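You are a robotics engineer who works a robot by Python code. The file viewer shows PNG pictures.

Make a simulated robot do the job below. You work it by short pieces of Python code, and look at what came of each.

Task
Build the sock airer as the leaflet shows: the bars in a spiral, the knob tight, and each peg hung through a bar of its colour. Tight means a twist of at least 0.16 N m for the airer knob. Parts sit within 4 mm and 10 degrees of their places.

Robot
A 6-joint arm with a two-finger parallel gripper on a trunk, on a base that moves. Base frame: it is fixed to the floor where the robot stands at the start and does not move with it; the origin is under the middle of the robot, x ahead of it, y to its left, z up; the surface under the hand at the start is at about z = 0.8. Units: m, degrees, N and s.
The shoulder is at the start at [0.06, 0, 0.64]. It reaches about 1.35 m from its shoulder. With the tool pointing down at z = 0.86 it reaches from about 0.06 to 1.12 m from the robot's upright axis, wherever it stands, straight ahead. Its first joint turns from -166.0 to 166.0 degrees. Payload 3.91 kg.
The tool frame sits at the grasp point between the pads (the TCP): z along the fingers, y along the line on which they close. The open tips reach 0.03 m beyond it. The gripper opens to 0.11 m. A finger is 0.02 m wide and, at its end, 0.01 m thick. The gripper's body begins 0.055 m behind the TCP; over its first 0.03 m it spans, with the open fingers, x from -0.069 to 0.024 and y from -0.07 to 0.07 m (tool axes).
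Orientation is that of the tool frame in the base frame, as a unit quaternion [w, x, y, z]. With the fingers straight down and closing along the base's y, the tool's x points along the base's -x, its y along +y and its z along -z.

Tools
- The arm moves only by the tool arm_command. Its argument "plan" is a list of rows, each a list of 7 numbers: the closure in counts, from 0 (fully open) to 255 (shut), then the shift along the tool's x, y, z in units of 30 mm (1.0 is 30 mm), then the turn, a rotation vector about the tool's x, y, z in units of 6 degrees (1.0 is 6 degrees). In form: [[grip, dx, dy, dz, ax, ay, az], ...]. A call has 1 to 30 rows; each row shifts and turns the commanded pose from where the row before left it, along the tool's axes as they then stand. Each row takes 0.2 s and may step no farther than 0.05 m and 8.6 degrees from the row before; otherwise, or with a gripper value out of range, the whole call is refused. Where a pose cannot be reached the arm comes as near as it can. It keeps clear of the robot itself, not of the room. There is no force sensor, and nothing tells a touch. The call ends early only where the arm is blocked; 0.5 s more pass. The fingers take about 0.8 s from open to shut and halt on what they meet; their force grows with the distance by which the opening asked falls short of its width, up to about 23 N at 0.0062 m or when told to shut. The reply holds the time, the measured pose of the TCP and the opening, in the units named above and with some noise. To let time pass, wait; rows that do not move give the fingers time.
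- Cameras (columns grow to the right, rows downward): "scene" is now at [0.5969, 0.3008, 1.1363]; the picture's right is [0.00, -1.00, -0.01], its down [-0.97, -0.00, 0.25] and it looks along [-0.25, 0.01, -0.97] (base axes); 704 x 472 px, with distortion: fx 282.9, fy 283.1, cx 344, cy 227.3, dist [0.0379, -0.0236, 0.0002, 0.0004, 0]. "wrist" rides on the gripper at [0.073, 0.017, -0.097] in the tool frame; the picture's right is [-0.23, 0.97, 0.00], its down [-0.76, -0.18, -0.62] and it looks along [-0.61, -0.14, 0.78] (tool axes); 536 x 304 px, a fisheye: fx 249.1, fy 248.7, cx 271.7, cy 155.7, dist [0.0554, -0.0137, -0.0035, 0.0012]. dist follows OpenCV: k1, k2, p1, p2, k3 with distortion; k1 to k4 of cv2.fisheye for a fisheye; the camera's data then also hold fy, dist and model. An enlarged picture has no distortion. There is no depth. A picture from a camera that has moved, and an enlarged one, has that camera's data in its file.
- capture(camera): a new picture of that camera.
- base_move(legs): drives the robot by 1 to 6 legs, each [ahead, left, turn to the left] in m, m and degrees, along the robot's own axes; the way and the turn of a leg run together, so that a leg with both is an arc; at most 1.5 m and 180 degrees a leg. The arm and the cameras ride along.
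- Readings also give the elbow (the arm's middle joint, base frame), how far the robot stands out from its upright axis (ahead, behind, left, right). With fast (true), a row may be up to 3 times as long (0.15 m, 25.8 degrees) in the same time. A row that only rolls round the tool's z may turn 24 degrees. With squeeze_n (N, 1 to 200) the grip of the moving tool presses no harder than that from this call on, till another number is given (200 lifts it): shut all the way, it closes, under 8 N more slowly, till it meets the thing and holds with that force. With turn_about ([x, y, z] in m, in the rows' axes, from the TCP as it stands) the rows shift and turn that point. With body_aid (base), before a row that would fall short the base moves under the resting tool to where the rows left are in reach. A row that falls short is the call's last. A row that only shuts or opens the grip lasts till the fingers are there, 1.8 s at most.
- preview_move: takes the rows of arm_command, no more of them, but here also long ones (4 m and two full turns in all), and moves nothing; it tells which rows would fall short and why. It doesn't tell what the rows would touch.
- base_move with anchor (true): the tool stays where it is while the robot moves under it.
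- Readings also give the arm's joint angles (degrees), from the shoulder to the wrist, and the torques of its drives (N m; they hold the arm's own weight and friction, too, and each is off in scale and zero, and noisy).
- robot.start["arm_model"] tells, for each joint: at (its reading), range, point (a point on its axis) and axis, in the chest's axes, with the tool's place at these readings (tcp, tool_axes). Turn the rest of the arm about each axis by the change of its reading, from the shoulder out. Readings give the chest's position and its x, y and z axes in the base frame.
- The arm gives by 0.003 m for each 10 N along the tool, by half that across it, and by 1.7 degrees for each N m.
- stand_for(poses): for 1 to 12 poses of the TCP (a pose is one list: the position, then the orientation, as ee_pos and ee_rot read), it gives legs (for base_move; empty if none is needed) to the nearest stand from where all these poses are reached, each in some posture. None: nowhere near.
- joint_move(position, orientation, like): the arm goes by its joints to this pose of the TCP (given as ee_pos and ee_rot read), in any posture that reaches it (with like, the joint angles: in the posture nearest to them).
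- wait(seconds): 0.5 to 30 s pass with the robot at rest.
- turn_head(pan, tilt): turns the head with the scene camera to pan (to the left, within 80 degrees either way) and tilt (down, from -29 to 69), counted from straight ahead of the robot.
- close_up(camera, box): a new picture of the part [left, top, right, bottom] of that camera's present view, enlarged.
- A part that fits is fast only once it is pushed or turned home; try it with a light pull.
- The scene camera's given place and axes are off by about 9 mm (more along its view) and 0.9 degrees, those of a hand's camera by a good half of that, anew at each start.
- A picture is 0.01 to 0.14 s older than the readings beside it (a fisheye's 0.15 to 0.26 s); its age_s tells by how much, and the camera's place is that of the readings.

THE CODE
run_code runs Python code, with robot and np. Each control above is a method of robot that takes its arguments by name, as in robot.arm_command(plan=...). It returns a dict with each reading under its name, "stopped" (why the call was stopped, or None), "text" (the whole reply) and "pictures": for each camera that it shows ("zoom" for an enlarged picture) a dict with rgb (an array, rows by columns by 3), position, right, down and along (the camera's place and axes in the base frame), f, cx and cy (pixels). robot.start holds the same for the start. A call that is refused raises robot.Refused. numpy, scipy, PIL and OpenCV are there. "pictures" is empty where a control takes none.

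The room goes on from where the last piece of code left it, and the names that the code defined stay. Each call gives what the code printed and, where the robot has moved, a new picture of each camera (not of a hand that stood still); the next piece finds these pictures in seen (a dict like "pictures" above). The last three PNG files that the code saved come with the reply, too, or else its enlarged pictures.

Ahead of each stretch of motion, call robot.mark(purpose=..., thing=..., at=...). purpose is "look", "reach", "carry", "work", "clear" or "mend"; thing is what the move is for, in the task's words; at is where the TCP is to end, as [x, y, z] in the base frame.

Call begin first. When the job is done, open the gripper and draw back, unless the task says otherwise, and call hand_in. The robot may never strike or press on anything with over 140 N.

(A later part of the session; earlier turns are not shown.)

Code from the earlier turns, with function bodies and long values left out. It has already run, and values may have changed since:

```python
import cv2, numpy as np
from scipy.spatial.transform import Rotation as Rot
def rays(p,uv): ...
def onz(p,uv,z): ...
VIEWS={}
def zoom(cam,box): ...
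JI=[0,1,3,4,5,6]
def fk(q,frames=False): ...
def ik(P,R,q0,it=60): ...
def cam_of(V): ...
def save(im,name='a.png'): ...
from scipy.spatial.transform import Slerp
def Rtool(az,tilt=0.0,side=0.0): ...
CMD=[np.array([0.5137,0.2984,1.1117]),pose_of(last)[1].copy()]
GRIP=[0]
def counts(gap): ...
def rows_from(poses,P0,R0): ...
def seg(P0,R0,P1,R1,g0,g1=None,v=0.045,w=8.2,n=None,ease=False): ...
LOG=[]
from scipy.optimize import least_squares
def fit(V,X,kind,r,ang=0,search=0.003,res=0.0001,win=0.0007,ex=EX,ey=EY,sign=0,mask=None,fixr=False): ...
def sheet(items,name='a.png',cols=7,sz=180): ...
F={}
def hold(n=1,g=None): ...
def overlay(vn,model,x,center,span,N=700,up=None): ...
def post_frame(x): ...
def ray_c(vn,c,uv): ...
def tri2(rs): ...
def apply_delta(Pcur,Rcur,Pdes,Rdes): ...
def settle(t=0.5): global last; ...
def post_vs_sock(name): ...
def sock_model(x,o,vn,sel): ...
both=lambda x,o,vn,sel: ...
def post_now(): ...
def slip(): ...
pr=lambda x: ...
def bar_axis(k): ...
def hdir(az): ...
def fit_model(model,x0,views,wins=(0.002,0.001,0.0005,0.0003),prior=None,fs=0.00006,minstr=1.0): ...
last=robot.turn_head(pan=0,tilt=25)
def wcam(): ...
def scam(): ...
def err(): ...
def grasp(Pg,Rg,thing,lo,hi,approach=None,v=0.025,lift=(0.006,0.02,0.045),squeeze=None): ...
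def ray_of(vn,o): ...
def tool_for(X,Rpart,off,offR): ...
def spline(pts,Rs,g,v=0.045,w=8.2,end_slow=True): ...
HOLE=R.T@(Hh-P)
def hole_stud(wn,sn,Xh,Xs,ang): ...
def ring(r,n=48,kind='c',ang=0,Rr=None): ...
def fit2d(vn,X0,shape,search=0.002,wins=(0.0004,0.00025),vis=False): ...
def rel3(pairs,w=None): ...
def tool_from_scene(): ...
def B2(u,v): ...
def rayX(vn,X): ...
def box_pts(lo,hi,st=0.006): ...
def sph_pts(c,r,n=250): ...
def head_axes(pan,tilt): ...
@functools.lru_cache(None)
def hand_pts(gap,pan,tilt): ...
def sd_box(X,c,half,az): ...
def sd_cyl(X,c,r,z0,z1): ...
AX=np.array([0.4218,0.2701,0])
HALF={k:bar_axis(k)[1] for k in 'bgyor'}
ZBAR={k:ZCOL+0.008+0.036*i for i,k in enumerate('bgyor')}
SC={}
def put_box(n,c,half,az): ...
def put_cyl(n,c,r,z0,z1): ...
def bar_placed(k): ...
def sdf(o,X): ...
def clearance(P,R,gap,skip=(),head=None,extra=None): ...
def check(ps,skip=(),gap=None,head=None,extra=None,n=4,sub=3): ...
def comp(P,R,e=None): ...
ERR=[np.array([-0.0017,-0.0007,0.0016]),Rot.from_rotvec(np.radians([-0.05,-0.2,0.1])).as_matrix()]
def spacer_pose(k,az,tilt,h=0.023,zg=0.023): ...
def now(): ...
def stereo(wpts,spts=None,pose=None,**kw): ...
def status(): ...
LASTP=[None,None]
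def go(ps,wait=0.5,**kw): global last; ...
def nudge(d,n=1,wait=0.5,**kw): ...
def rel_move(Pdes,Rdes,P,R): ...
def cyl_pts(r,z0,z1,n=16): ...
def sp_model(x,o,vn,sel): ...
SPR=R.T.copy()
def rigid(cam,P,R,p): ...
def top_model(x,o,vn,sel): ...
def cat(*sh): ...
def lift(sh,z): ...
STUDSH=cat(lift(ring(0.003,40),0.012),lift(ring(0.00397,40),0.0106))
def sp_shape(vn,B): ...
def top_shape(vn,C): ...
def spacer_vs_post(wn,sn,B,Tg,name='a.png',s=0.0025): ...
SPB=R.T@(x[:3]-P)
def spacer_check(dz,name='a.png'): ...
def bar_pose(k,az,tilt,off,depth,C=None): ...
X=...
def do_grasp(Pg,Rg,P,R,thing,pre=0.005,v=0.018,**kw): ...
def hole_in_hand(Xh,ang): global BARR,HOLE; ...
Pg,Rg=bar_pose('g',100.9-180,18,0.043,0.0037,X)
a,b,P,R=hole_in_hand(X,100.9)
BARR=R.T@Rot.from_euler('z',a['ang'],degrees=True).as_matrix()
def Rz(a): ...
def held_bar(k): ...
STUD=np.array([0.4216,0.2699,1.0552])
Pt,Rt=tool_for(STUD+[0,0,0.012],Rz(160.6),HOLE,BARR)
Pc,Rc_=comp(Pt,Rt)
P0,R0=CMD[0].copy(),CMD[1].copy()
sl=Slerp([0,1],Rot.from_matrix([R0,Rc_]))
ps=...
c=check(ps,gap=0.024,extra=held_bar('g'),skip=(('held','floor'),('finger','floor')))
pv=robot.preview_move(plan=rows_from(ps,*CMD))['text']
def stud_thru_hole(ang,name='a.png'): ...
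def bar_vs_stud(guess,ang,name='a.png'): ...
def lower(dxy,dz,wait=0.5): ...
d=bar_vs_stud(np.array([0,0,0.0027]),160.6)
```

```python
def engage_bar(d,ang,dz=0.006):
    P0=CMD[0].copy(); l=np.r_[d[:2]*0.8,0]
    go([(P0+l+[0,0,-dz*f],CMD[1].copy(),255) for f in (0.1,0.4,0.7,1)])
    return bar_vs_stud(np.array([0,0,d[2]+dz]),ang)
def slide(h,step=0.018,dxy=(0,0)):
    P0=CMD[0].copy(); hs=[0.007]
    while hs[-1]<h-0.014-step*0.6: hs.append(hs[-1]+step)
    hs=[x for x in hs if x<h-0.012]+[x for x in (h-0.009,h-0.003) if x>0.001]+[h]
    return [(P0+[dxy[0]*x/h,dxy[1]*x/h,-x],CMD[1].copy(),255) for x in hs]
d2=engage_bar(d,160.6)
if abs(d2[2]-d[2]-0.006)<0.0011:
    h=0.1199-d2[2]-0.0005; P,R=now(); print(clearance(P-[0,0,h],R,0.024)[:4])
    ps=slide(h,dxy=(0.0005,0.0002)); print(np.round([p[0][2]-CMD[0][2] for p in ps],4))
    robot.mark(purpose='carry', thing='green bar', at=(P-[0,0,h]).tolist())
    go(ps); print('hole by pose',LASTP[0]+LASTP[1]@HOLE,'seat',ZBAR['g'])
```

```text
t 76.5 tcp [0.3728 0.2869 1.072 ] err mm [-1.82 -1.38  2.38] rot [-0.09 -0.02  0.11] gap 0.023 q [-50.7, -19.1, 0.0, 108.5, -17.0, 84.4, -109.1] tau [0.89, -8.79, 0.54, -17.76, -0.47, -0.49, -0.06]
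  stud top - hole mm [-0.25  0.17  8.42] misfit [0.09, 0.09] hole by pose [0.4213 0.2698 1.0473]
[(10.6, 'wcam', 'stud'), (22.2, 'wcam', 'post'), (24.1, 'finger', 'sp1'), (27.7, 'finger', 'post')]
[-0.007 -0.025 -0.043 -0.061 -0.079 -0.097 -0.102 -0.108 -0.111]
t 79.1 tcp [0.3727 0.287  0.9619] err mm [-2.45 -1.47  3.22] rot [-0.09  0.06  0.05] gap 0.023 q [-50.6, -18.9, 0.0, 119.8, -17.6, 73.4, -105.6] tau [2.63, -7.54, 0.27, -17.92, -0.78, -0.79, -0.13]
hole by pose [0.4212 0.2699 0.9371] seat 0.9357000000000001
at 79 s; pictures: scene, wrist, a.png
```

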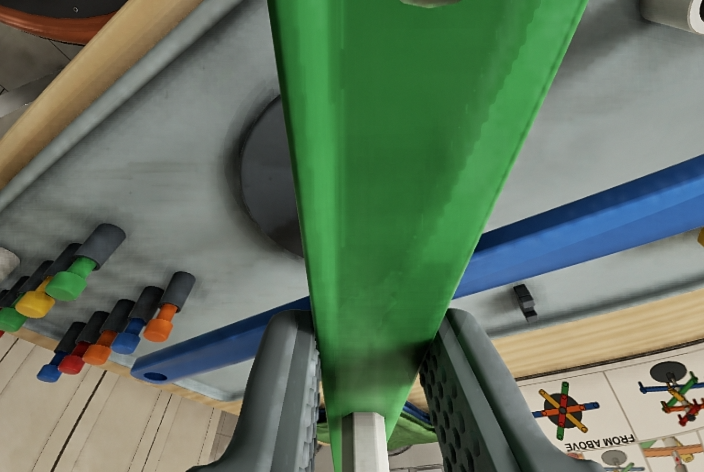

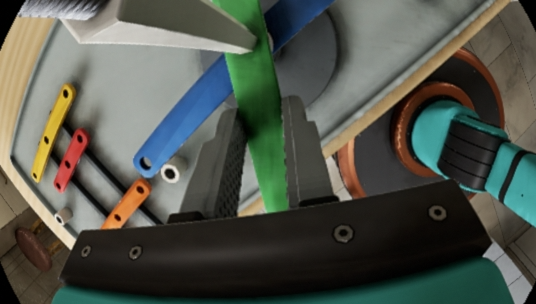

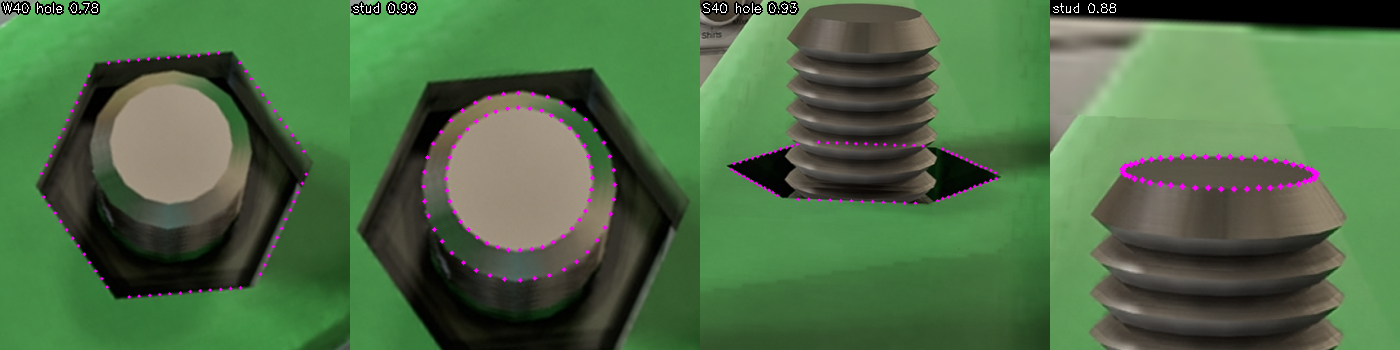

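```python
robot.mark(purpose='clear', thing='green bar', at=(LASTP[0]+[-0.01,0,0.03]).tolist())
z0=zoom('scene',[300,380,418,459])
go(hold(1,counts(0.034)),wait=0)
z1=zoom('scene',[300,380,418,459]); save(np.hstack([z0['rgb'],z1['rgb']]),'a.png')
bar_placed('g')
# near rim of the tray
cA=VIEWS['A']['c']; e=onz(cA,[[300,374],[560,417]],0.815); print(e)
put_box('rimNear',np.r_[e.mean(0)[:2]+0.004*hdir(10.9)[:2],0.81],[0.5,0.008,0.007],100.9)
for az in (-10,-20,-30,-40,-50):
    for tl in (30,33):
        Pg,Rg=spacer_pose('s2',az,tl); print(az,tl,clearance(Pg,Rg,0.034,skip=(('finger','s2'),('finger','floor')))[:3])
for az in (-20,-35,-50):
    Rt=Rtool(az,31); print('place',az,clearance(np.r_[AX[:2],ZBAR['g']+0.023]-0.023*Rt[:,2],Rt,0.031,skip=(('finger','post'),))[:4])
```

```text
t 79.7 tcp [0.3741 0.2867 0.961 ] err mm [-1.04 -1.71  2.33] rot [-0.17  0.15 -0.04] gap 0.0339 q [-50.6, -18.8, 0.0, 119.9, -17.6, 73.4, -105.7] tau [0.78, -8.23, 0.33, -18.33, -0.32, -0.49, -0.06]
[[0.2402 0.5708 0.815 ]
 [0.3043 0.2352 0.815 ]]
-10 30 [(11.6, 'head', 'rimNear'), (12.7, 'finger', 'baro'), (23.3, 'head', 'floor')]
-10 33 [(6.5, 'head', 'rimNear'), (12.3, 'finger', 'baro'), (18.2, 'head', 'floor')]
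-20 30 [(11.6, 'head', 'rimNear'), (12.5, 'finger', 'baro'), (23.3, 'head', 'floor')]
-20 33 [(6.5, 'head', 'rimNear'), (12.0, 'finger', 'baro'), (18.2, 'head', 'floor')]
-30 30 [(11.6, 'head', 'rimNear'), (13.8, 'finger', 'baro'), (15.5, 'head', 'railR')]
-30 33 [(6.5, 'head', 'rimNear'), (12.3, 'head', 'railR'), (13.3, 'finger', 'baro')]
-40 30 [(11.3, 'head', 'railR'), (11.6, 'head', 'rimNear'), (16.1, 'finger', 'baro')]
-40 33 [(6.2, 'head', 'railR'), (6.5, 'head', 'rimNear'), (15.6, 'finger', 'baro')]
-50 30 [(11.3, 'head', 'railR'), (14.5, 'head', 'rimNear'), (15.2, 'head', 'baro')]
-50 33 [(6.2, 'head', 'railR'), (10.9, 'head', 'rimNear'), (13.7, 'head', 'baro')]
place -20 [(12.2, 'finger', 'barg'), (12.6, 'palm', 'post'), (16.6, 'palm', 'stud'), (20.2, 'finger', 'sp1')]
place -35 [(11.8, 'finger', 'barg'), (12.6, 'palm', 'post'), (16.6, 'palm', 'stud'), (20.2, 'finger', 'sp1')]
place -50 [(11.7, 'finger', 'barg'), (12.6, 'palm', 'post'), (16.6, 'palm', 'stud'), (20.2, 'finger', 'sp1')]
at 80 s; pictures: scene, wrist, a.png
```

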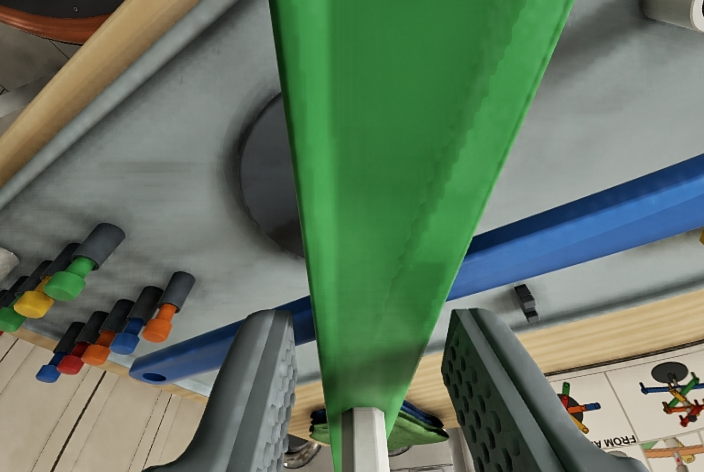

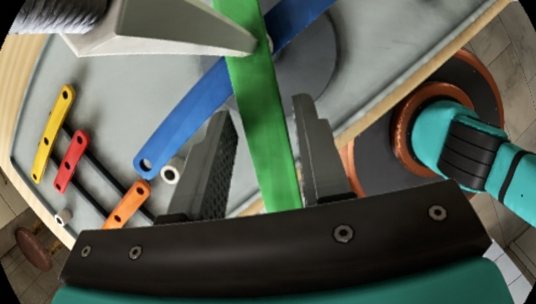

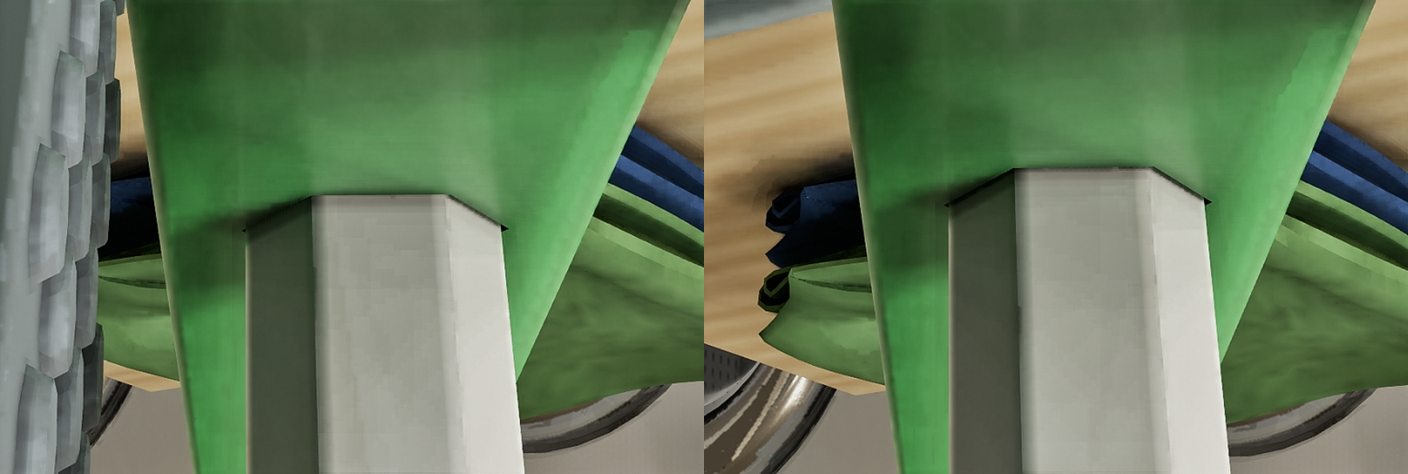

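```python
Pg,Rg=spacer_pose('s2',-30,30)
Pc,Rc_=comp(Pg+[0,0,0.026]-0.008*hdir(-30),Rg); P0,R0=CMD[0].copy(),CMD[1].copy()
ps=spline([P0,P0+[-0.008,0.003,0.022],P0+[-0.03,0.05,0.03],Pc+[-0.018,-0.005,0.075],Pc],[R0,R0,Rtool(-23,22),Rc_,Rc_],GRIP[0])
c=check(ps); pv=robot.preview_move(plan=rows_from(ps,*CMD))['text']; print(pv)
def locate_spacer(k):
    X0=F[k]['X']; wn,sn,P,R=stereo([X0])
    a=fit(VIEWS[wn],X0,'c',0.0074); b=fit(VIEWS[sn],X0,'c',0.0074,search=0.004)
    X=tri2([ray_of(wn,a),ray_of(sn,b)]); print('  spacer top',X,((X-X0)*1000).round(2),a['inl'],b['inl'],a['r'],b['r'])
    sheet([('w',a['vis']),('s',b['vis'])],sz=300)
    return X,P,R
if c>3 and pv.startswith('every'):
    robot.mark(purpose='reach', thing='spacer', at=Pg.tolist())
    go(ps); X,P,R=locate_spacer('s2')
```

```text
clearance [(('finger', 'barg'), (2.5, 0)), (('finger', 's2'), (13.7, 6)), (('wcam', 'stud'), (19.2, 0)), (('finger', 'baro'), (25.3, 6))]
  rows 7 q min [ -69.  -19.    0.  112.  -31.   73. -101.] max [-55.  -3.   0. 117. -19.  80. -71.]
every row is in reach
at 80 s; pictures: scene, wrist
```

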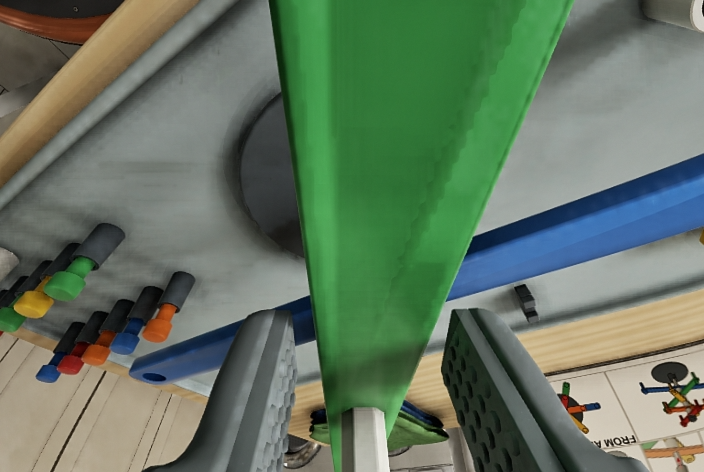

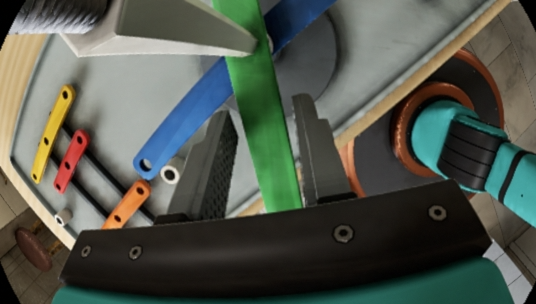

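```python
Pa=P0+[-0.004,0.0014,0.018]
ps=[(Pa,R0,GRIP[0])]+spline([Pa,P0+[-0.03,0.05,0.034],Pc+[-0.018,-0.005,0.075],Pc],[R0,Rtool(-23,22),Rc_,Rc_],GRIP[0])
def safe(ps,m=3,**kw):
    c=check(ps,**kw); pv=robot.preview_move(plan=rows_from(ps[:30],*CMD))['text']
    if not pv.startswith('every'): print(pv)
    ok=c>m and pv.startswith('every')
    if not ok: print('NOT RUN')
    return ok
if safe(ps):
    robot.mark(purpose='reach', thing='spacer', at=Pg.tolist())
    go(ps); X,P,R=locate_spacer('s2')
```

```text
clearance [(('finger', 'barg'), (4.6, 0)), (('finger', 's2'), (13.7, 7)), (('wcam', 'stud'), (15.9, 0)), (('finger', 'baro'), (25.3, 7))]
  rows 8 q min [ -69.  -19.    0.  112.  -31.   73. -106.] max [-51.  -3.   0. 118. -17.  80. -71.]
t 82.5 tcp [0.3545 0.4432 0.875 ] err mm [-1.49 -1.06  2.56] rot [ 0.13 -0.08  0.12] gap 0.0339 q [-67.5, -3.0, 0.0, 117.0, -31.1, 72.9, -71.2] tau [0.9, -24.47, 0.29, -16.57, -0.49, -0.18, -0.09]
  spacer top [0.3706 0.4333 0.8336] [-0.46 -0.14  0.19] 1.0 0.9444444444444444 0.0073662742185708376 0.007390369536379291
at 83 s; pictures: scene, wrist, a.png
```

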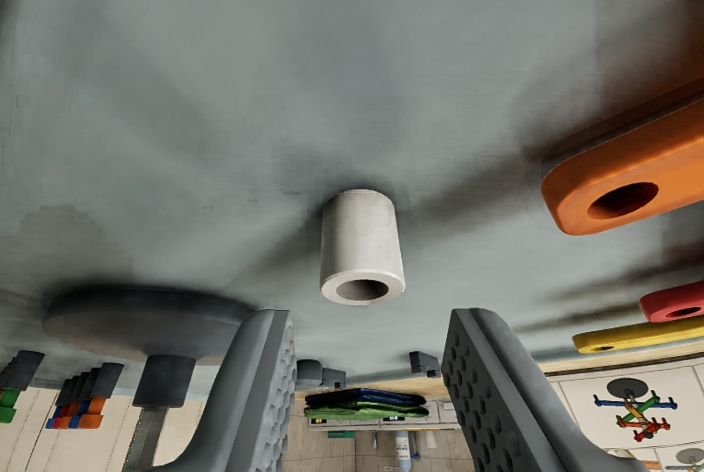

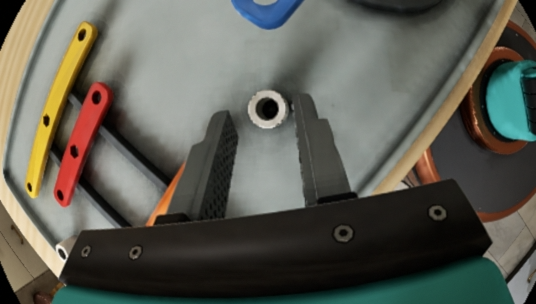

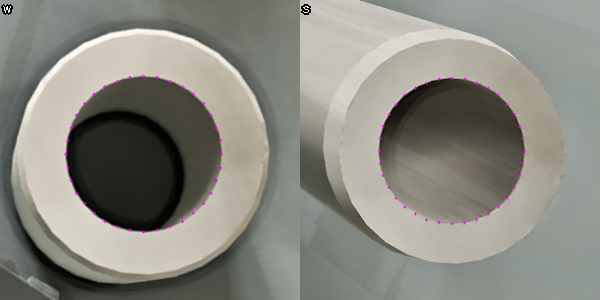

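```python
def spacer_in_hand(B):
    global SPB,SPR
    wn,sn,P,R=stereo([B+[0,0,0.02]],[B+[0,0,0.028],B+[0,0,0.003]])
    x,sd,o=fit_model(sp_model,np.r_[B,0,0],[wn,sn],wins=(0.0015,0.001,0.0005,0.0003),prior=lambda x:x[3:]/0.01)
    SPB=R.T@(x[:3]-P); SPR=R.T.copy(); print('  spacer in tool',(SPB*1000).round(2),np.degrees(x[3:]).round(2),o)
    save(np.hstack([overlay(wn,sp_model,x,B+[0,0,0.02],0.11,450),overlay(sn,sp_model,x,B+[0,0,0.012],0.42,450,up=[0,0,1])]),'c.png')
Rg=Rtool(-30,30); Pg=X-[0,0,0.005]-0.023*Rg[:,2]
do_grasp(Pg,Rg,P,R,'spacer')
P,R=LASTP; SPB=Rg.T@(X-[0,0,0.028]-Pg); spacer_in_hand(P+R@SPB)
del SC['s2']
Rt=Rtool(-38,30); Pt=STUD+[0,0,0.004]-Rt@SPB; Pc,Rc_=comp(Pt,Rt); P0,R0=CMD[0].copy(),CMD[1].copy()
Pa=P0+[-0.001,0.001,0.008]
ps=[(Pa,R0,255)]+spline([Pa,P0+[-0.014,0.008,0.06],P0+[-0.005,-0.02,0.16],Pc+[-0.02,0.045,0.012],Pc],[R0,R0,R0,Rc_,Rc_],255)
held=SPB+cyl_pts(0.012,0,0.028)@SPR.T
if 0.02<last['finger_gap']<0.025 and safe(ps,m=2.5,gap=0.024,extra=held,skip=(('held','floor'),)):
    robot.mark(purpose='carry', thing='spacer', at=Pt.tolist())
    go(ps); d=spacer_check(-0.016)
```

```text
t 84.1 tcp [0.3606 0.4399 0.848 ] err mm [-1.56 -0.2   2.03] rot [-0.22 -0.36  0.04] gap 0.0225 q [-66.9, -2.0, 0.0, 119.1, -32.3, 70.2, -69.8] tau [0.88, -24.34, 0.1, -16.46, -0.33, -0.12, -0.08]
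  off aim mm [-0.07  0.86 -0.53]
  spacer in tool [-11.38  -0.04  42.27] [-0.27 -0.37] [('W42', 59, 59), ('S42', 44, 24)]
  clearance [(('held', 'stud'), (3.5, 9)), (('finger', 'floor'), (13.9, 0)), (('head', 'rimNear'), (13.9, 0)), (('held', 'post'), (15.5, 9))]
  rows 10 q min [-68. -15.   0. 101. -32.  71. -91.] max [-51.  -2.   0. 118. -30.  94. -70.]
t 87.0 tcp [0.4113 0.2777 1.1021] err mm [-3.19 -0.17  2.35] rot [-0.27 -0.    0.33] gap 0.0225 q [-51.7, -15.3, 0.0, 104.2, -30.0, 90.9, -91.0] tau [1.09, -11.87, 0.39, -17.47, -0.46, -0.34, -0.05]
  hex top - spacer bottom mm [  0.86  -0.36 -15.29] misfit [0.08, 0.08]
at 87 s; pictures: scene, wrist, c.png, a.png
```

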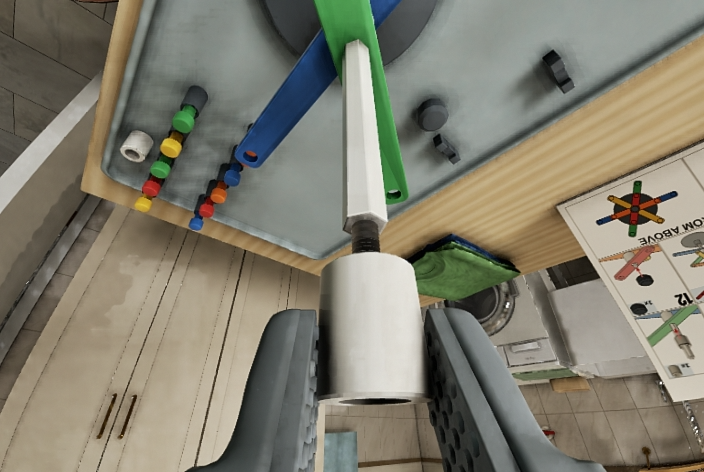

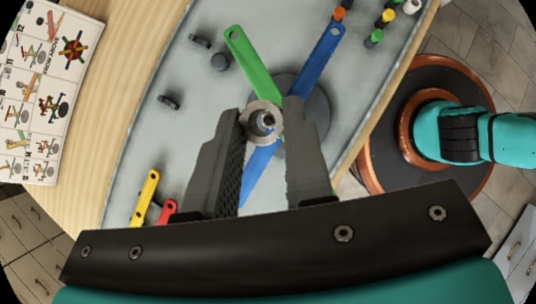

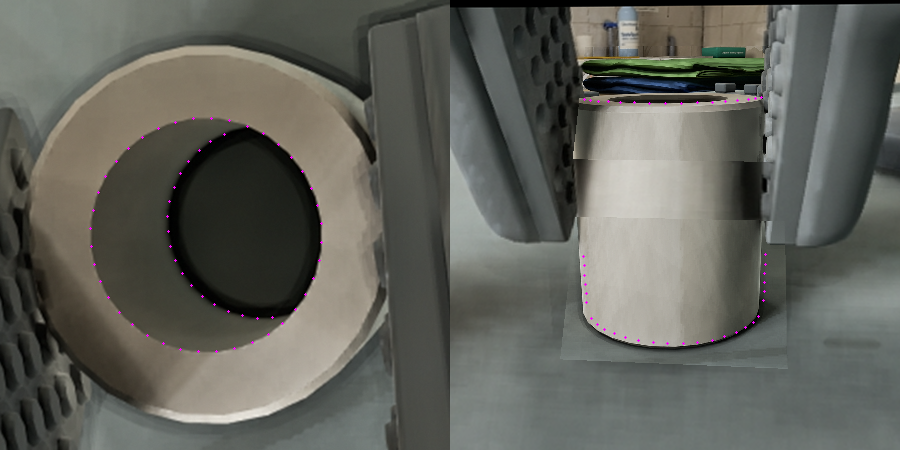

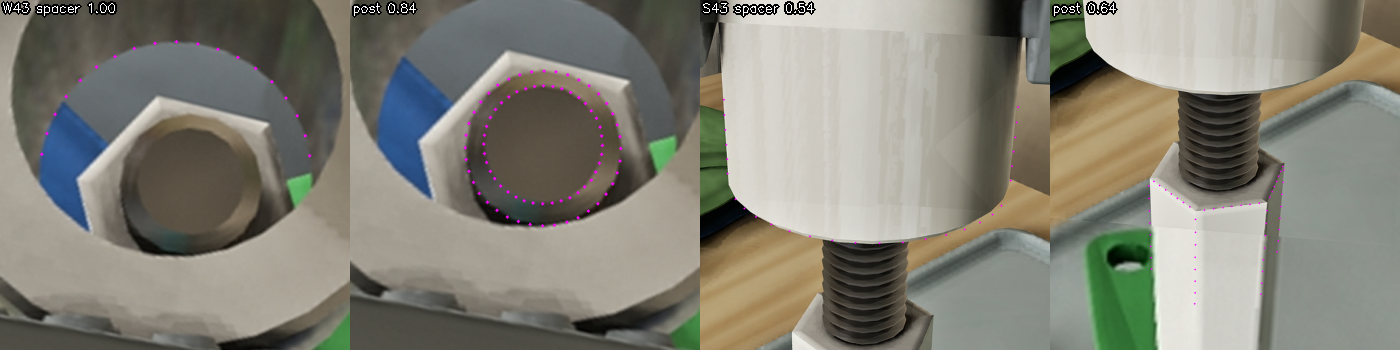

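```python
lower(d,d[2]+0.0007)
d=spacer_check(-0.0013)
```

```text
t 88.4 tcp [0.4137 0.2766 1.0874] err mm [-1.69 -0.94  2.27] rot [-0.25  0.02  0.35] gap 0.0225 q [-51.4, -15.4, 0.0, 105.8, -30.0, 89.5, -90.5] tau [1.31, -11.66, 0.26, -18.16, -0.58, -0.28, -0.09]
  wrist view offset mm [-1.26  0.68 -1.3 ] | sideways: wrist 0.11 head 0.12
at 88 s; pictures: scene, wrist, a.png
```

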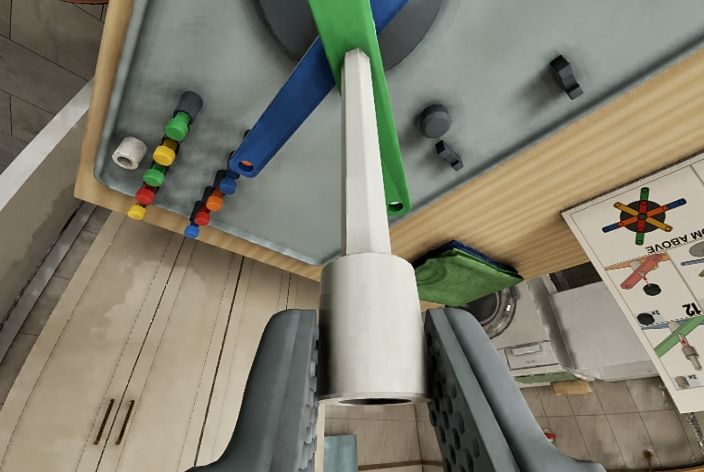

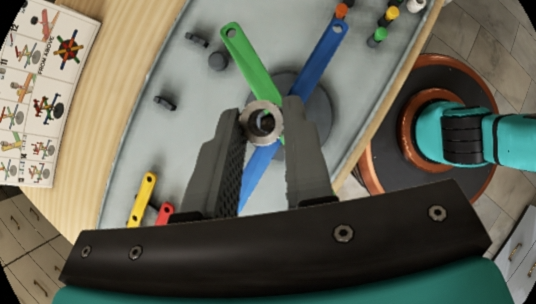

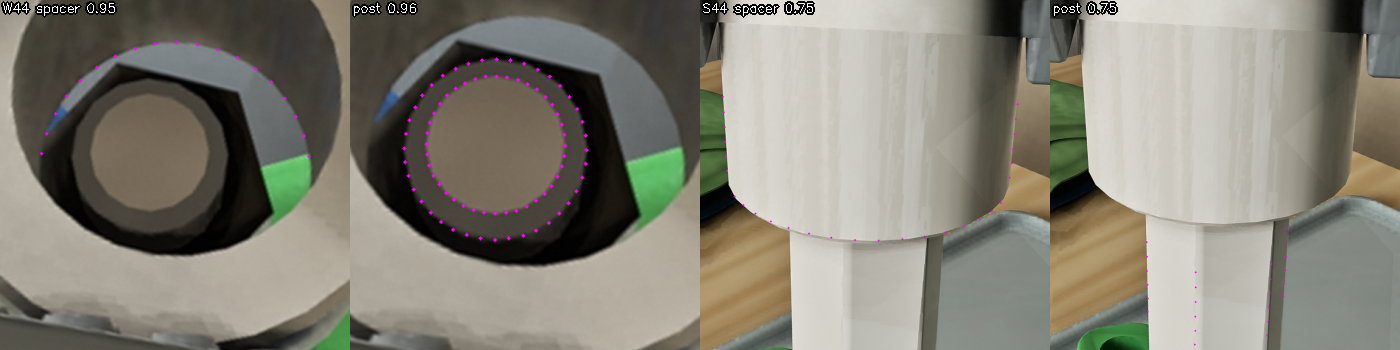

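```python
def centre(checkfn,d,tol=0.0003,tries=3,gain=0.85):
    for i in range(tries):
        if np.linalg.norm(d[:2])<tol: break
        nudge(np.r_[d[:2]*gain,0]); d=checkfn()
    return d
d=centre(lambda:spacer_check(-0.0013),d)
```

```text
t 89.6 tcp [0.4122 0.2765 1.0875] err mm [-2.08 -1.62  2.38] rot [-0.24 -0.01  0.31] gap 0.0225 q [-51.5, -15.4, 0.0, 105.9, -30.0, 89.5, -90.4] tau [1.03, -12.0, 0.52, -17.77, -0.58, -0.35, -0.08]
  wrist view offset mm [-0.    0.54 -1.3 ] | sideways: wrist -0.45 head -0.35
t 90.4 tcp [0.4119 0.277  1.0873] err mm [-2.35 -1.57  2.21] rot [-0.24 -0.01  0.31] gap 0.0225 q [-51.6, -15.4, 0.0, 105.9, -30.0, 89.6, -90.3] tau [1.27, -12.2, 0.29, -18.15, -0.57, -0.35, -0.1]
  wrist view offset mm [ 0.38  0.09 -1.3 ] | sideways: wrist -0.28 head -0.18
t 91.5 tcp [0.4129 0.278  1.0877] err mm [-1.65 -0.63  2.54] rot [-0.18  0.04  0.3 ] gap 0.0225 q [-51.5, -15.3, 0.0, 105.8, -30.0, 89.5, -90.4] tau [1.21, -12.12, 0.33, -17.72, -0.58, -0.31, -0.09]
  wrist view offset mm [-0.75 -0.54 -1.3 ] | sideways: wrist 0.87 head 0.84
at 91 s; pictures: scene, wrist, a.png
```

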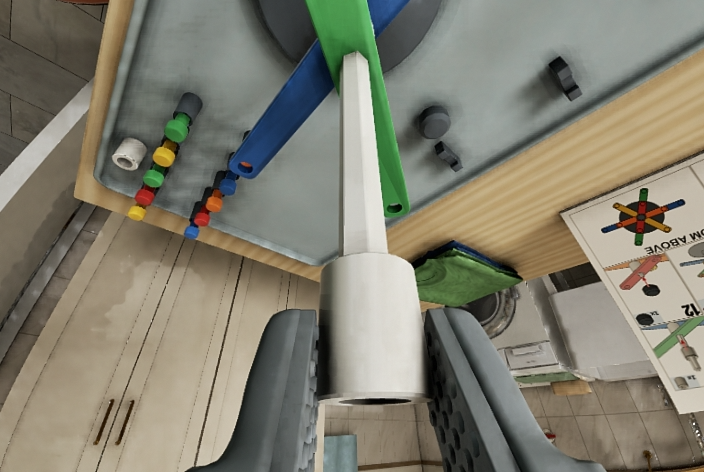

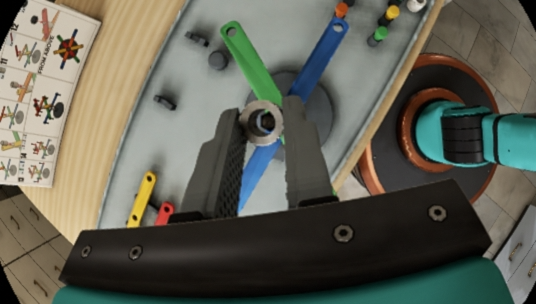

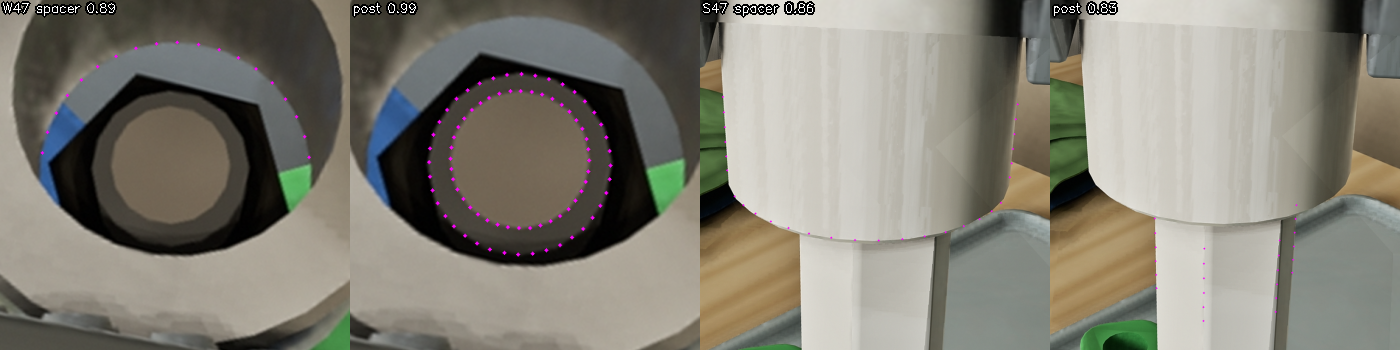

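```python
def motion(va,vb):
    A=VIEWS[va]; B=VIEWS[vb]; c=A['c']
    ga=cv2.cvtColor(A['p']['rgb'],cv2.COLOR_RGB2GRAY); gb=cv2.cvtColor(B['p']['rgb'],cv2.COLOR_RGB2GRAY)
    m=np.full(ga.shape,255,np.uint8)
    if A['cam']=='scene': m[240:,175:565]=0; m[:260,300:430]=0
    pts=cv2.goodFeaturesToTrack(ga,500,0.01,6,mask=m)
    p2,st,er=cv2.calcOpticalFlowPyrLK(ga,gb,pts,None,winSize=(17,17),maxLevel=2,criteria=(3,50,0.001))
    k=st[:,0]==1; p1=pts[k,0]; p2=p2[k,0]
    d=rays(c,p1); t=(0.807-c['position'][2])/d[:,2]; X=c['position']+d*t[:,None]
    u=X@hdir(10.9); v=X@hdir(100.9); ontab=(t>0)&(u>0.33)&(u<0.88)&(v>-0.2)&(v<0.65)
    t=np.where(ontab,t,2.2); X=c['position']+d*t[:,None]; d2=rays(c,p2)
    def res(x):
        D=(X-c['position']-x[:3])@Rot.from_rotvec(x[3:]).as_matrix(); D/=np.linalg.norm(D,axis=1,keepdims=True)
        return ((D-d2)*283).ravel()/0.06
    s=least_squares(res,np.zeros(6),loss='cauchy',x_scale=0.001)
    sd=np.sqrt(np.diag(np.linalg.inv(s.jac.T@s.jac)))
    P=A['tool'][0]; return s.x[:3]+np.cross(s.x[3:],P-c['position']),s.x[3:],sd
def jac(q):
    p,r,pts,axs=fk(q,True); return np.array([np.r_[np.cross(axs[i],p-pts[i]),axs[i]] for i in JI]).T
for a,b,cmd in (('S44','S45',(-1.07,0.58,0)),('S45','S46',(0,0.46,0)),('S46','S47',(0.32,0.08,0)),('S33','S34',(0.26,-0.58,-1)),('S34','S35',(-0.45,0.03,-4))):
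    t,w,sd=motion(a,b); J=jac(VIEWS[a]['q'])
    print(a,b,'cmd',cmd,'got',(t*1000).round(2),'rot',np.degrees(w).round(3),'sd',(sd[:3]*1000).round(2))
    print('    dq cmd',np.degrees(np.linalg.solve(J,np.r_[np.array(cmd)/1000,0,0,0])).round(3),' got',np.degrees(np.linalg.solve(J,np.r_[t,w])).round(3))
for l in LOG[-4:]: print([s for s in l.split('\n') if s.startswith('chest') or s.startswith('robot')])
```

```text
S44 S45 cmd (-1.07, 0.58, 0) got [-1.33  0.34  0.33] rot [0.034 0.059 0.003] sd [0.03 0.06 0.05]
    dq cmd [-0.158 -0.021  0.016 -0.     0.083  0.135]  got [-0.138 -0.049 -0.008  0.067  0.125  0.082]
S45 S46 cmd (0, 0.46, 0) got [-0.41  0.42  0.06] rot [0.013 0.022 0.01 ] sd [0.03 0.04 0.04]
    dq cmd [-0.038  0.035 -0.028  0.     0.013  0.036]  got [-0.067  0.007 -0.017  0.025  0.04   0.041]
S46 S47 cmd (0.32, 0.08, 0) got [ 1.02  0.39 -0.14] rot [ 0.025 -0.014  0.027] sd [0.03 0.04 0.04]
    dq cmd [ 0.027  0.025 -0.02  -0.    -0.018 -0.02 ]  got [ 0.075  0.077 -0.048  0.004 -0.1   -0.059]
S33 S34 cmd (0.26, -0.58, -1) got [ 0.95 -0.51 -1.26] rot [-0.002 -0.    -0.   ] sd [0.03 0.03 0.04]
    dq cmd [ 0.068 -0.034  0.134 -0.003 -0.12  -0.002]  got [ 0.129  0.01   0.123 -0.011 -0.18  -0.035]
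S34 S35 cmd (-0.45, 0.03, -4) got [-0.97  0.1  -3.59] rot [-0.022 -0.001 -0.016] sd [0.03 0.06 0.05]
    dq cmd [-0.046 -0.042  0.454  0.039 -0.319  0.268]  got [-0.105 -0.057  0.428  0.032 -0.229  0.299]
['robot x, y, heading: [0.0021, -0.0002, -0.1]', 'chest position: [0.0597, 0.0002, 0.6389]', 'chest axes: [[1.0, 0.0, -0.0015], [0.0, 1.0, -0.0006], [0.0015, 0.0006, 1.0]]']
['robot x, y, heading: [0.0021, -0.0002, -0.1]', 'chest position: [0.0597, 0.0001, 0.6389]', 'chest axes: [[1.0, 0.0, -0.0014], [0.0, 1.0, -0.0005], [0.0014, 0.0005, 1.0]]']
['robot x, y, heading: [0.0021, -0.0002, -0.1]', 'chest position: [0.0597, 0.0002, 0.6389]', 'chest axes: [[1.0, 0.0, -0.0015], [0.0, 1.0, -0.0006], [0.0015, 0.0006, 1.0]]']
['robot x, y, heading: [0.0021, -0.0002, -0.1]', 'chest position: [0.0598, 0.0002, 0.6389]', 'chest axes: [[1.0, 0.0, -0.0015], [0.0, 1.0, -0.0006], [0.0015, 0.0006, 1.0]]']
at 91 s; pictures: none, as the robot has not moved
```

```python
nudge([-0.00038,-0.00024,0]); d=spacer_check(-0.0013)
def engage_spacer(d,dz=0.005):
    P0=CMD[0].copy(); z0=LASTP[0][2]; tau0=np.array(last['joint torques'])
    go([(P0+[0,0,-dz*f],CMD[1].copy(),255) for f in (0.25,0.6,1)])
    P,R=LASTP; B=P+R@SPB; wn,sn,P,R=stereo([B+[0,0,0.02]],[B+[0,0,0.003]],pose=(P,R))
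    a=fit2d(sn,B,sp_shape(sn,B),search=0.003); s=fit2d(wn,B+[0,0,dz-0.0013],STUDSH,search=0.002); t=fit2d(wn,B+[0,0,0.028],ring(0.00735),search=0.003)
    print('  went down %.1f mm, torque change'%((z0-P[2])*1000),(last['joint torques']-tau0).round(1),'spacer shift in grip',((a['X']-B)*1000).round(2),((t['X']-B-[0,0,0.028])*1000).round(2))
    sheet([('top',t['vis']),('stud',s['vis']),('side',a['vis'])],'b.png',sz=350)
    return z0-P[2]>dz-0.0013 and np.linalg.norm(a['X']-B)<0.001 and (last['joint torques']-tau0)[3]<2
if np.linalg.norm(d[:2])<0.00038: ok=engage_spacer(d); print(ok)
```

```text
t 92.5 tcp [0.4122 0.2774 1.0867] err mm [-1.99 -0.98  1.59] rot [-0.2   0.01  0.33] gap 0.0225 q [-51.6, -15.4, 0.0, 105.9, -30.0, 89.5, -90.3] tau [1.32, -11.83, 0.33, -17.82, -0.58, -0.36, -0.1]
  wrist view offset mm [ 0.27 -0.12 -1.3 ] | sideways: wrist -0.04 head 0.05
t 93.9 tcp [0.4122 0.2776 1.0827] err mm [-1.94 -0.79  2.58] rot [-0.23  0.01  0.35] gap 0.0225 q [-51.6, -15.4, 0.0, 106.4, -30.0, 89.1, -90.1] tau [0.74, -12.1, 0.57, -17.97, -0.57, -0.32, -0.11]
  went down 4.0 mm, torque change [-0.6 -0.3  0.2 -0.1  0.   0.  -0. ] spacer shift in grip [ 0.16  0.57 -0.36] [0.07 0.1  0.02]
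True
at 94 s; pictures: scene, wrist, a.png, b.png
```

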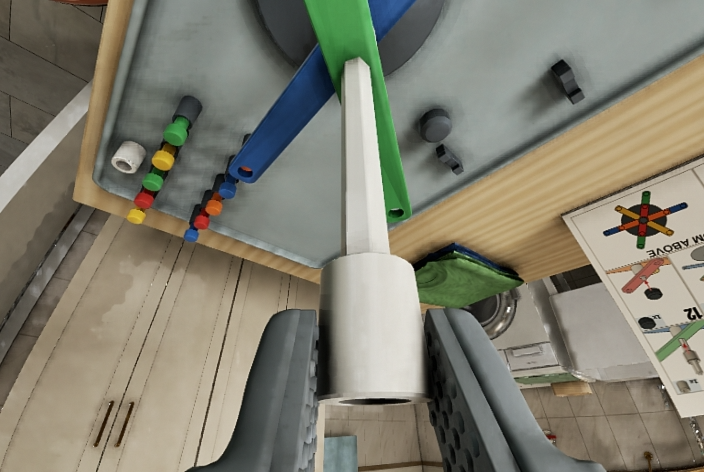

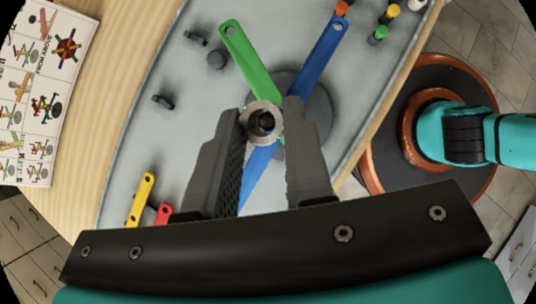

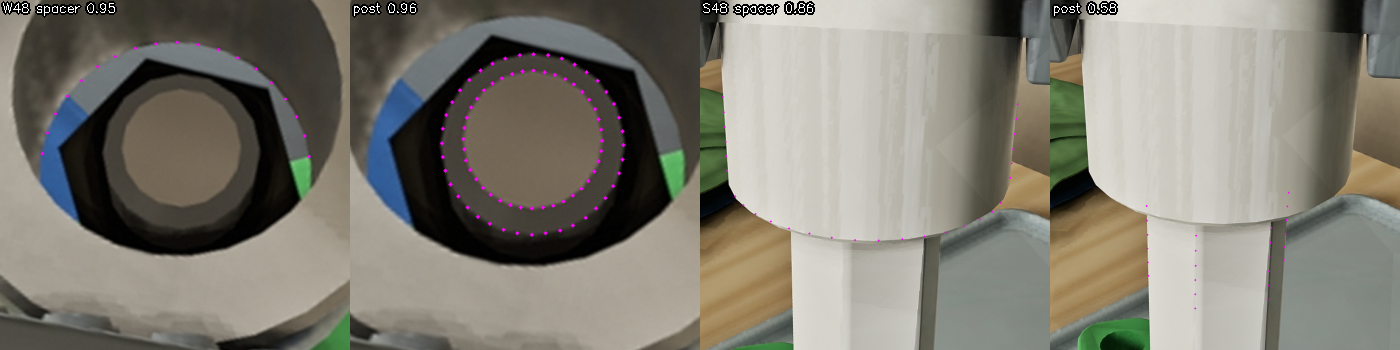

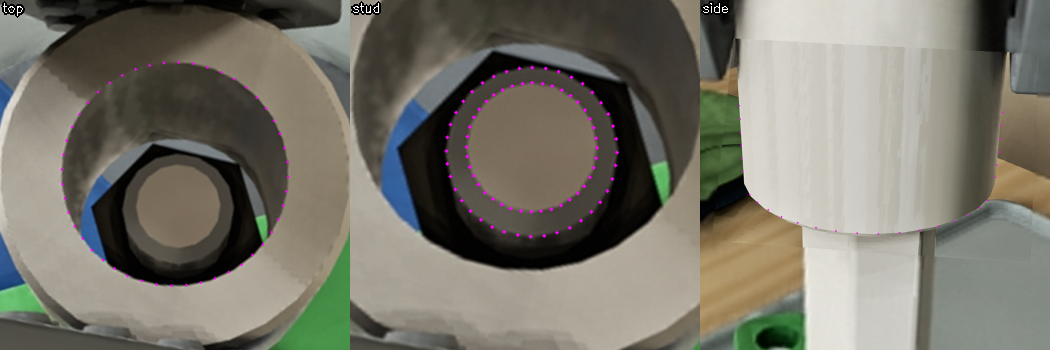

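```python
P,R=LASTP; h=0.1033
robot.mark(purpose='carry', thing='spacer', at=(P-[0,0,h]).tolist())
go(slide(h),wait=0); print('bottom by pose',LASTP[0]+LASTP[1]@SPB,'seat',ZBAR['g'])
robot.mark(purpose='clear', thing='spacer', at=(LASTP[0]+[-0.02,0.02,0.02]).tolist())
p0=robot.capture(camera='scene')['pictures']['scene']['rgb']
go(hold(1,counts(0.034)),wait=0)
p1=robot.capture(camera='scene')['pictures']['scene']['rgb']; save(np.hstack([p0,p1]),'c.png')
put_cyl('sp2',AX,0.012,ZBAR['g'],ZBAR['g']+0.028)
Pg,Rg=bar_pose('y',bar_axis('y')[0]-180,15,0.036,0.006); print(clearance(Pg,Rg,0.034)[:5])
Rt=Rtool(-139.4,15); print('place q',ik(STUD+[0,0,0.012-0.006]-0.036*hdir(-139.4)-0.03*Rt[:,2],Rt,np.array([-35,0,0,90,0,100,-10.]))[0].round(1))
```

```text
t 95.8 tcp [0.4122 0.2769 0.9793] err mm [-1.99 -1.48  2.53] rot [ 0.09 -0.28  0.29] gap 0.0225 q [-51.6, -15.3, 0.0, 117.1, -30.6, 79.4, -84.4] tau [1.75, -12.41, 0.38, -17.82, -0.49, -0.38, -0.11]
bottom by pose [0.4212 0.27   0.937 ] seat 0.9357000000000001
t 96.3 tcp [0.4126 0.277  0.9793] err mm [-1.6  -1.38  2.5 ] rot [ 0.09 -0.24  0.25] gap 0.0337 q [-51.5, -15.3, 0.0, 117.1, -30.6, 79.4, -84.5] tau [1.27, -12.22, 0.41, -17.97, -0.56, -0.27, -0.1]
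[(1.8, 'finger', 'railL'), (5.0, 'finger', 'bary'), (11.3, 'finger', 'barr'), (11.4, 'finger', 'floor'), (36.4, 'head', 'bary')]
place q [-37.5  -4.4   0.   93.7  -0.8 105.7  -3.3]
at 96 s; pictures: scene, wrist, c.png
```

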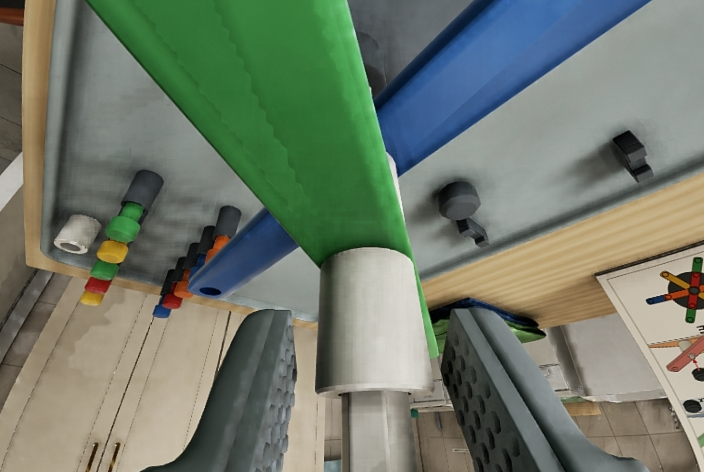

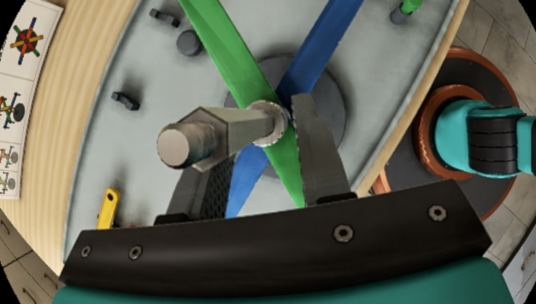

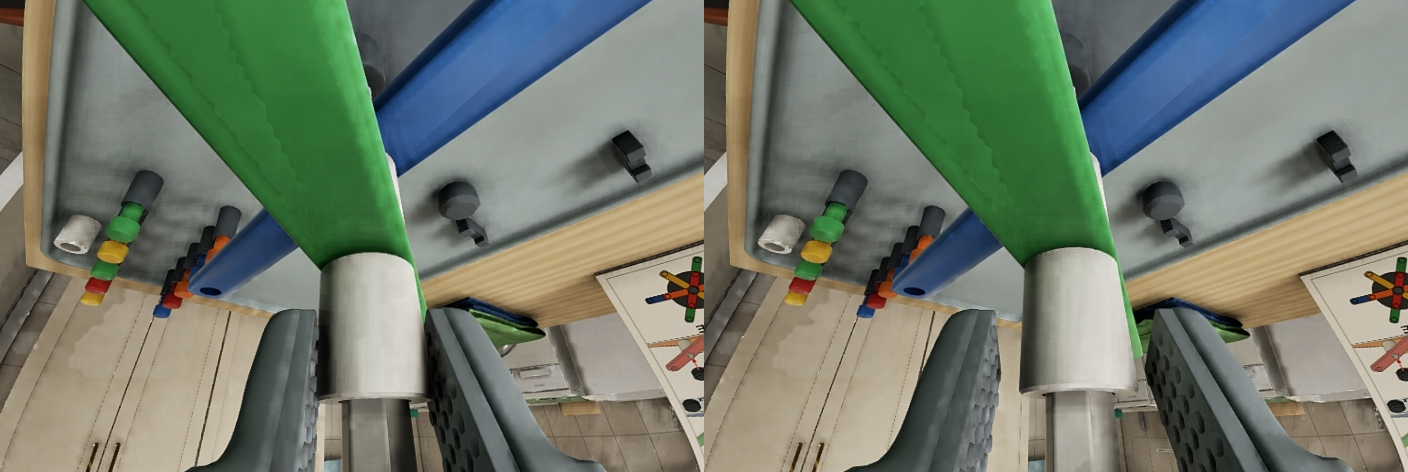

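```python
ERR[0]=np.array([-0.002,-0.001,0.0022])
def locate_bar(k):
    C=F[k+'H']['X']; wn,sn,P,R=stereo([C])
    a=fit(VIEWS[wn],C,'h',0.0063,100.8); b=fit2d(sn,a['X'],ring(0.0063,72,'h',100.8),search=0.003)
    X=tri2([ray_of(wn,a),(b['o'],b['d'])]); print('  hole',X,((X-C)*1000).round(2),'ang %.2f'%a['ang'],a['inl'],b['inl'])
    sheet([('w',a['vis']),('s',b['vis'])],'c.png',sz=300)
    return X,P,R,(a['inl']>0.7 and b['inl']>0.6 and np.linalg.norm(X-C)<0.003)
Pc,Rc_=comp(Pg+[0,0,0.024],Rg); P0,R0=CMD[0].copy(),CMD[1].copy(); back=-hdir(-38)
Pa=P0+back*0.022+[0,0,0.012]
ps=[(Pa,R0,GRIP[0])]+spline([Pa,P0+back*0.04+[0.005,0.04,0.025],[0.47,0.50,0.96],Pc+[-0.006,-0.02,0.03],Pc],[R0,Rtool(-44,28),Rtool(-68,19),Rc_,Rc_],GRIP[0])
if safe(ps):
    robot.mark(purpose='reach', thing='yellow bar', at=Pg.tolist())
    go(ps); X,P,R,ok=locate_bar('y')
    if ok:
        Pg,Rg=bar_pose('y',bar_axis('y')[0]-180,15,0.036,0.006,X)
        do_grasp(Pg,Rg,P,R,'yellow bar')
        a,b,P,R=hole_in_hand(X,100.7); BARR=R.T@Rz(a['ang']); sheet([('w',a['vis']),('s',b['vis'])],sz=300)
```

```text
clearance [(('finger', 'sp2'), (4.7, 0)), (('finger', 'post'), (9.7, 0)), (('finger', 'bary'), (16.0, 10)), (('finger', 'barg'), (16.2, 0))]
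  rows 11 q min [-58. -15.   0.  80. -30.  82. -82.] max [-54.  24.   0. 116. -10.  89. -42.]
t 99.6 tcp [0.5126 0.6446 0.8736] err mm [-2.53 -1.34  3.5 ] rot [-0.06 -0.05  0.5 ] gap 0.0337 q [-57.6, 23.5, 0.0, 80.7, -10.2, 86.8, -41.9] tau [1.09, -52.87, 0.44, -17.25, -0.12, -0.15, -0.13]
  hole [0.5214 0.6018 0.8254] [ 0.05 -0.16  0.04] ang 100.85 0.5 1.0
at 100 s; pictures: scene, wrist, c.png
```

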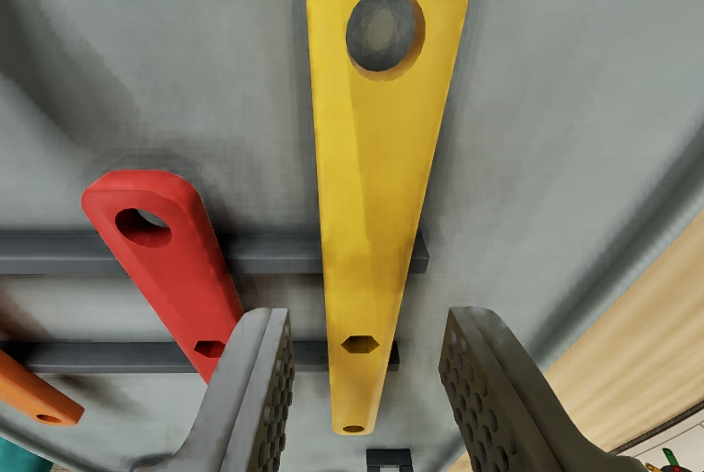

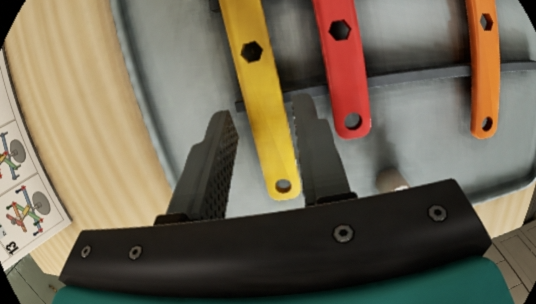

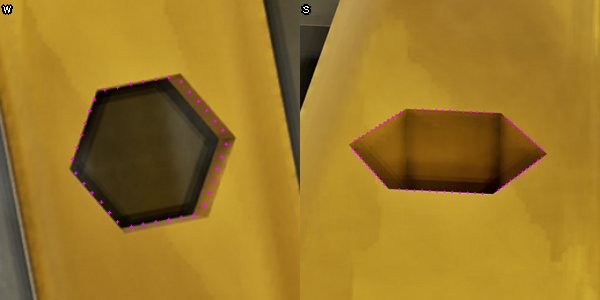

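```python
def hole_shape(vn,X,ang,kind='h',r=0.0063,t=0.008):
    top=ring(r,72,kind,ang); o=cam_of(VIEWS[vn])['position']-X
    Pb=top[0]-[0,0,t]; q=Pb+(o-Pb)*((0-Pb[:,2])/(o[2]-Pb[:,2]))[:,None]
    if kind=='h':
        N=np.array([hdir(ang+60*i) for i in range(6)]); inside=(q@N.T).max(1)<r-0.0003
    else: inside=np.linalg.norm(q[:,:2],axis=1)<r-0.0003
    return cat(top,(Pb[inside],top[1][inside]))
def hole_stereo(C,ang,s=0.003,name='c.png'):
    wn,sn,P,R=stereo([C])
    a=fit2d(wn,C,hole_shape(wn,C,ang),search=s); b=fit2d(sn,a['X'],ring(0.0063,72,'h',ang),search=s)
    X=tri2([(a['o'],a['d']),(b['o'],b['d'])]); print('  hole',X,((X-C)*1000).round(2),'in tool',(R.T@(X-P)*1000).round(2),round(a['inl'],2),round(b['inl'],2))
    sheet([('w',a['vis']),('s',b['vis'])],name,sz=300)
    return X,P,R,(a['inl']>0.6 and b['inl']>0.6 and np.linalg.norm(X-C)<0.003)
Pg,Rg=bar_pose('y',bar_axis('y')[0]-180,15,0.036,0.006,F['yH']['X'])
do_grasp(Pg,Rg,P,R,'yellow bar')
X,P,R,ok=hole_stereo(F['yH']['X'],100.7); HOLE=R.T@(X-P)
def bar_frame(R):
    # the pads set the bar's direction: along the tool's x-z plane
    h=np.cross(R[:,1],[0,0,1]); az=np.degrees(np.arctan2(h[1],h[0]))%180; print('  bar direction by the pads %.2f'%az); return R.T@Rz(az)
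BARR=bar_frame(R)
```

```text
t 101.4 tcp [0.513  0.6452 0.8479] err mm [-2.62 -1.07  3.07] rot [-0.19 -0.31  0.24] gap 0.0232 q [-57.7, 24.1, 0.0, 82.5, -10.5, 84.3, -40.8] tau [1.08, -53.31, 0.24, -17.37, -0.06, -0.1, -0.09]
  off aim mm [-0.1   0.26 -0.43]
  hole [0.5213 0.6012 0.8256] [ 0.   -0.71  0.25] in tool [37.35 -0.03 33.23] 1.0 1.0
  bar direction by the pads 100.56
at 101 s; pictures: scene, wrist, c.png
```

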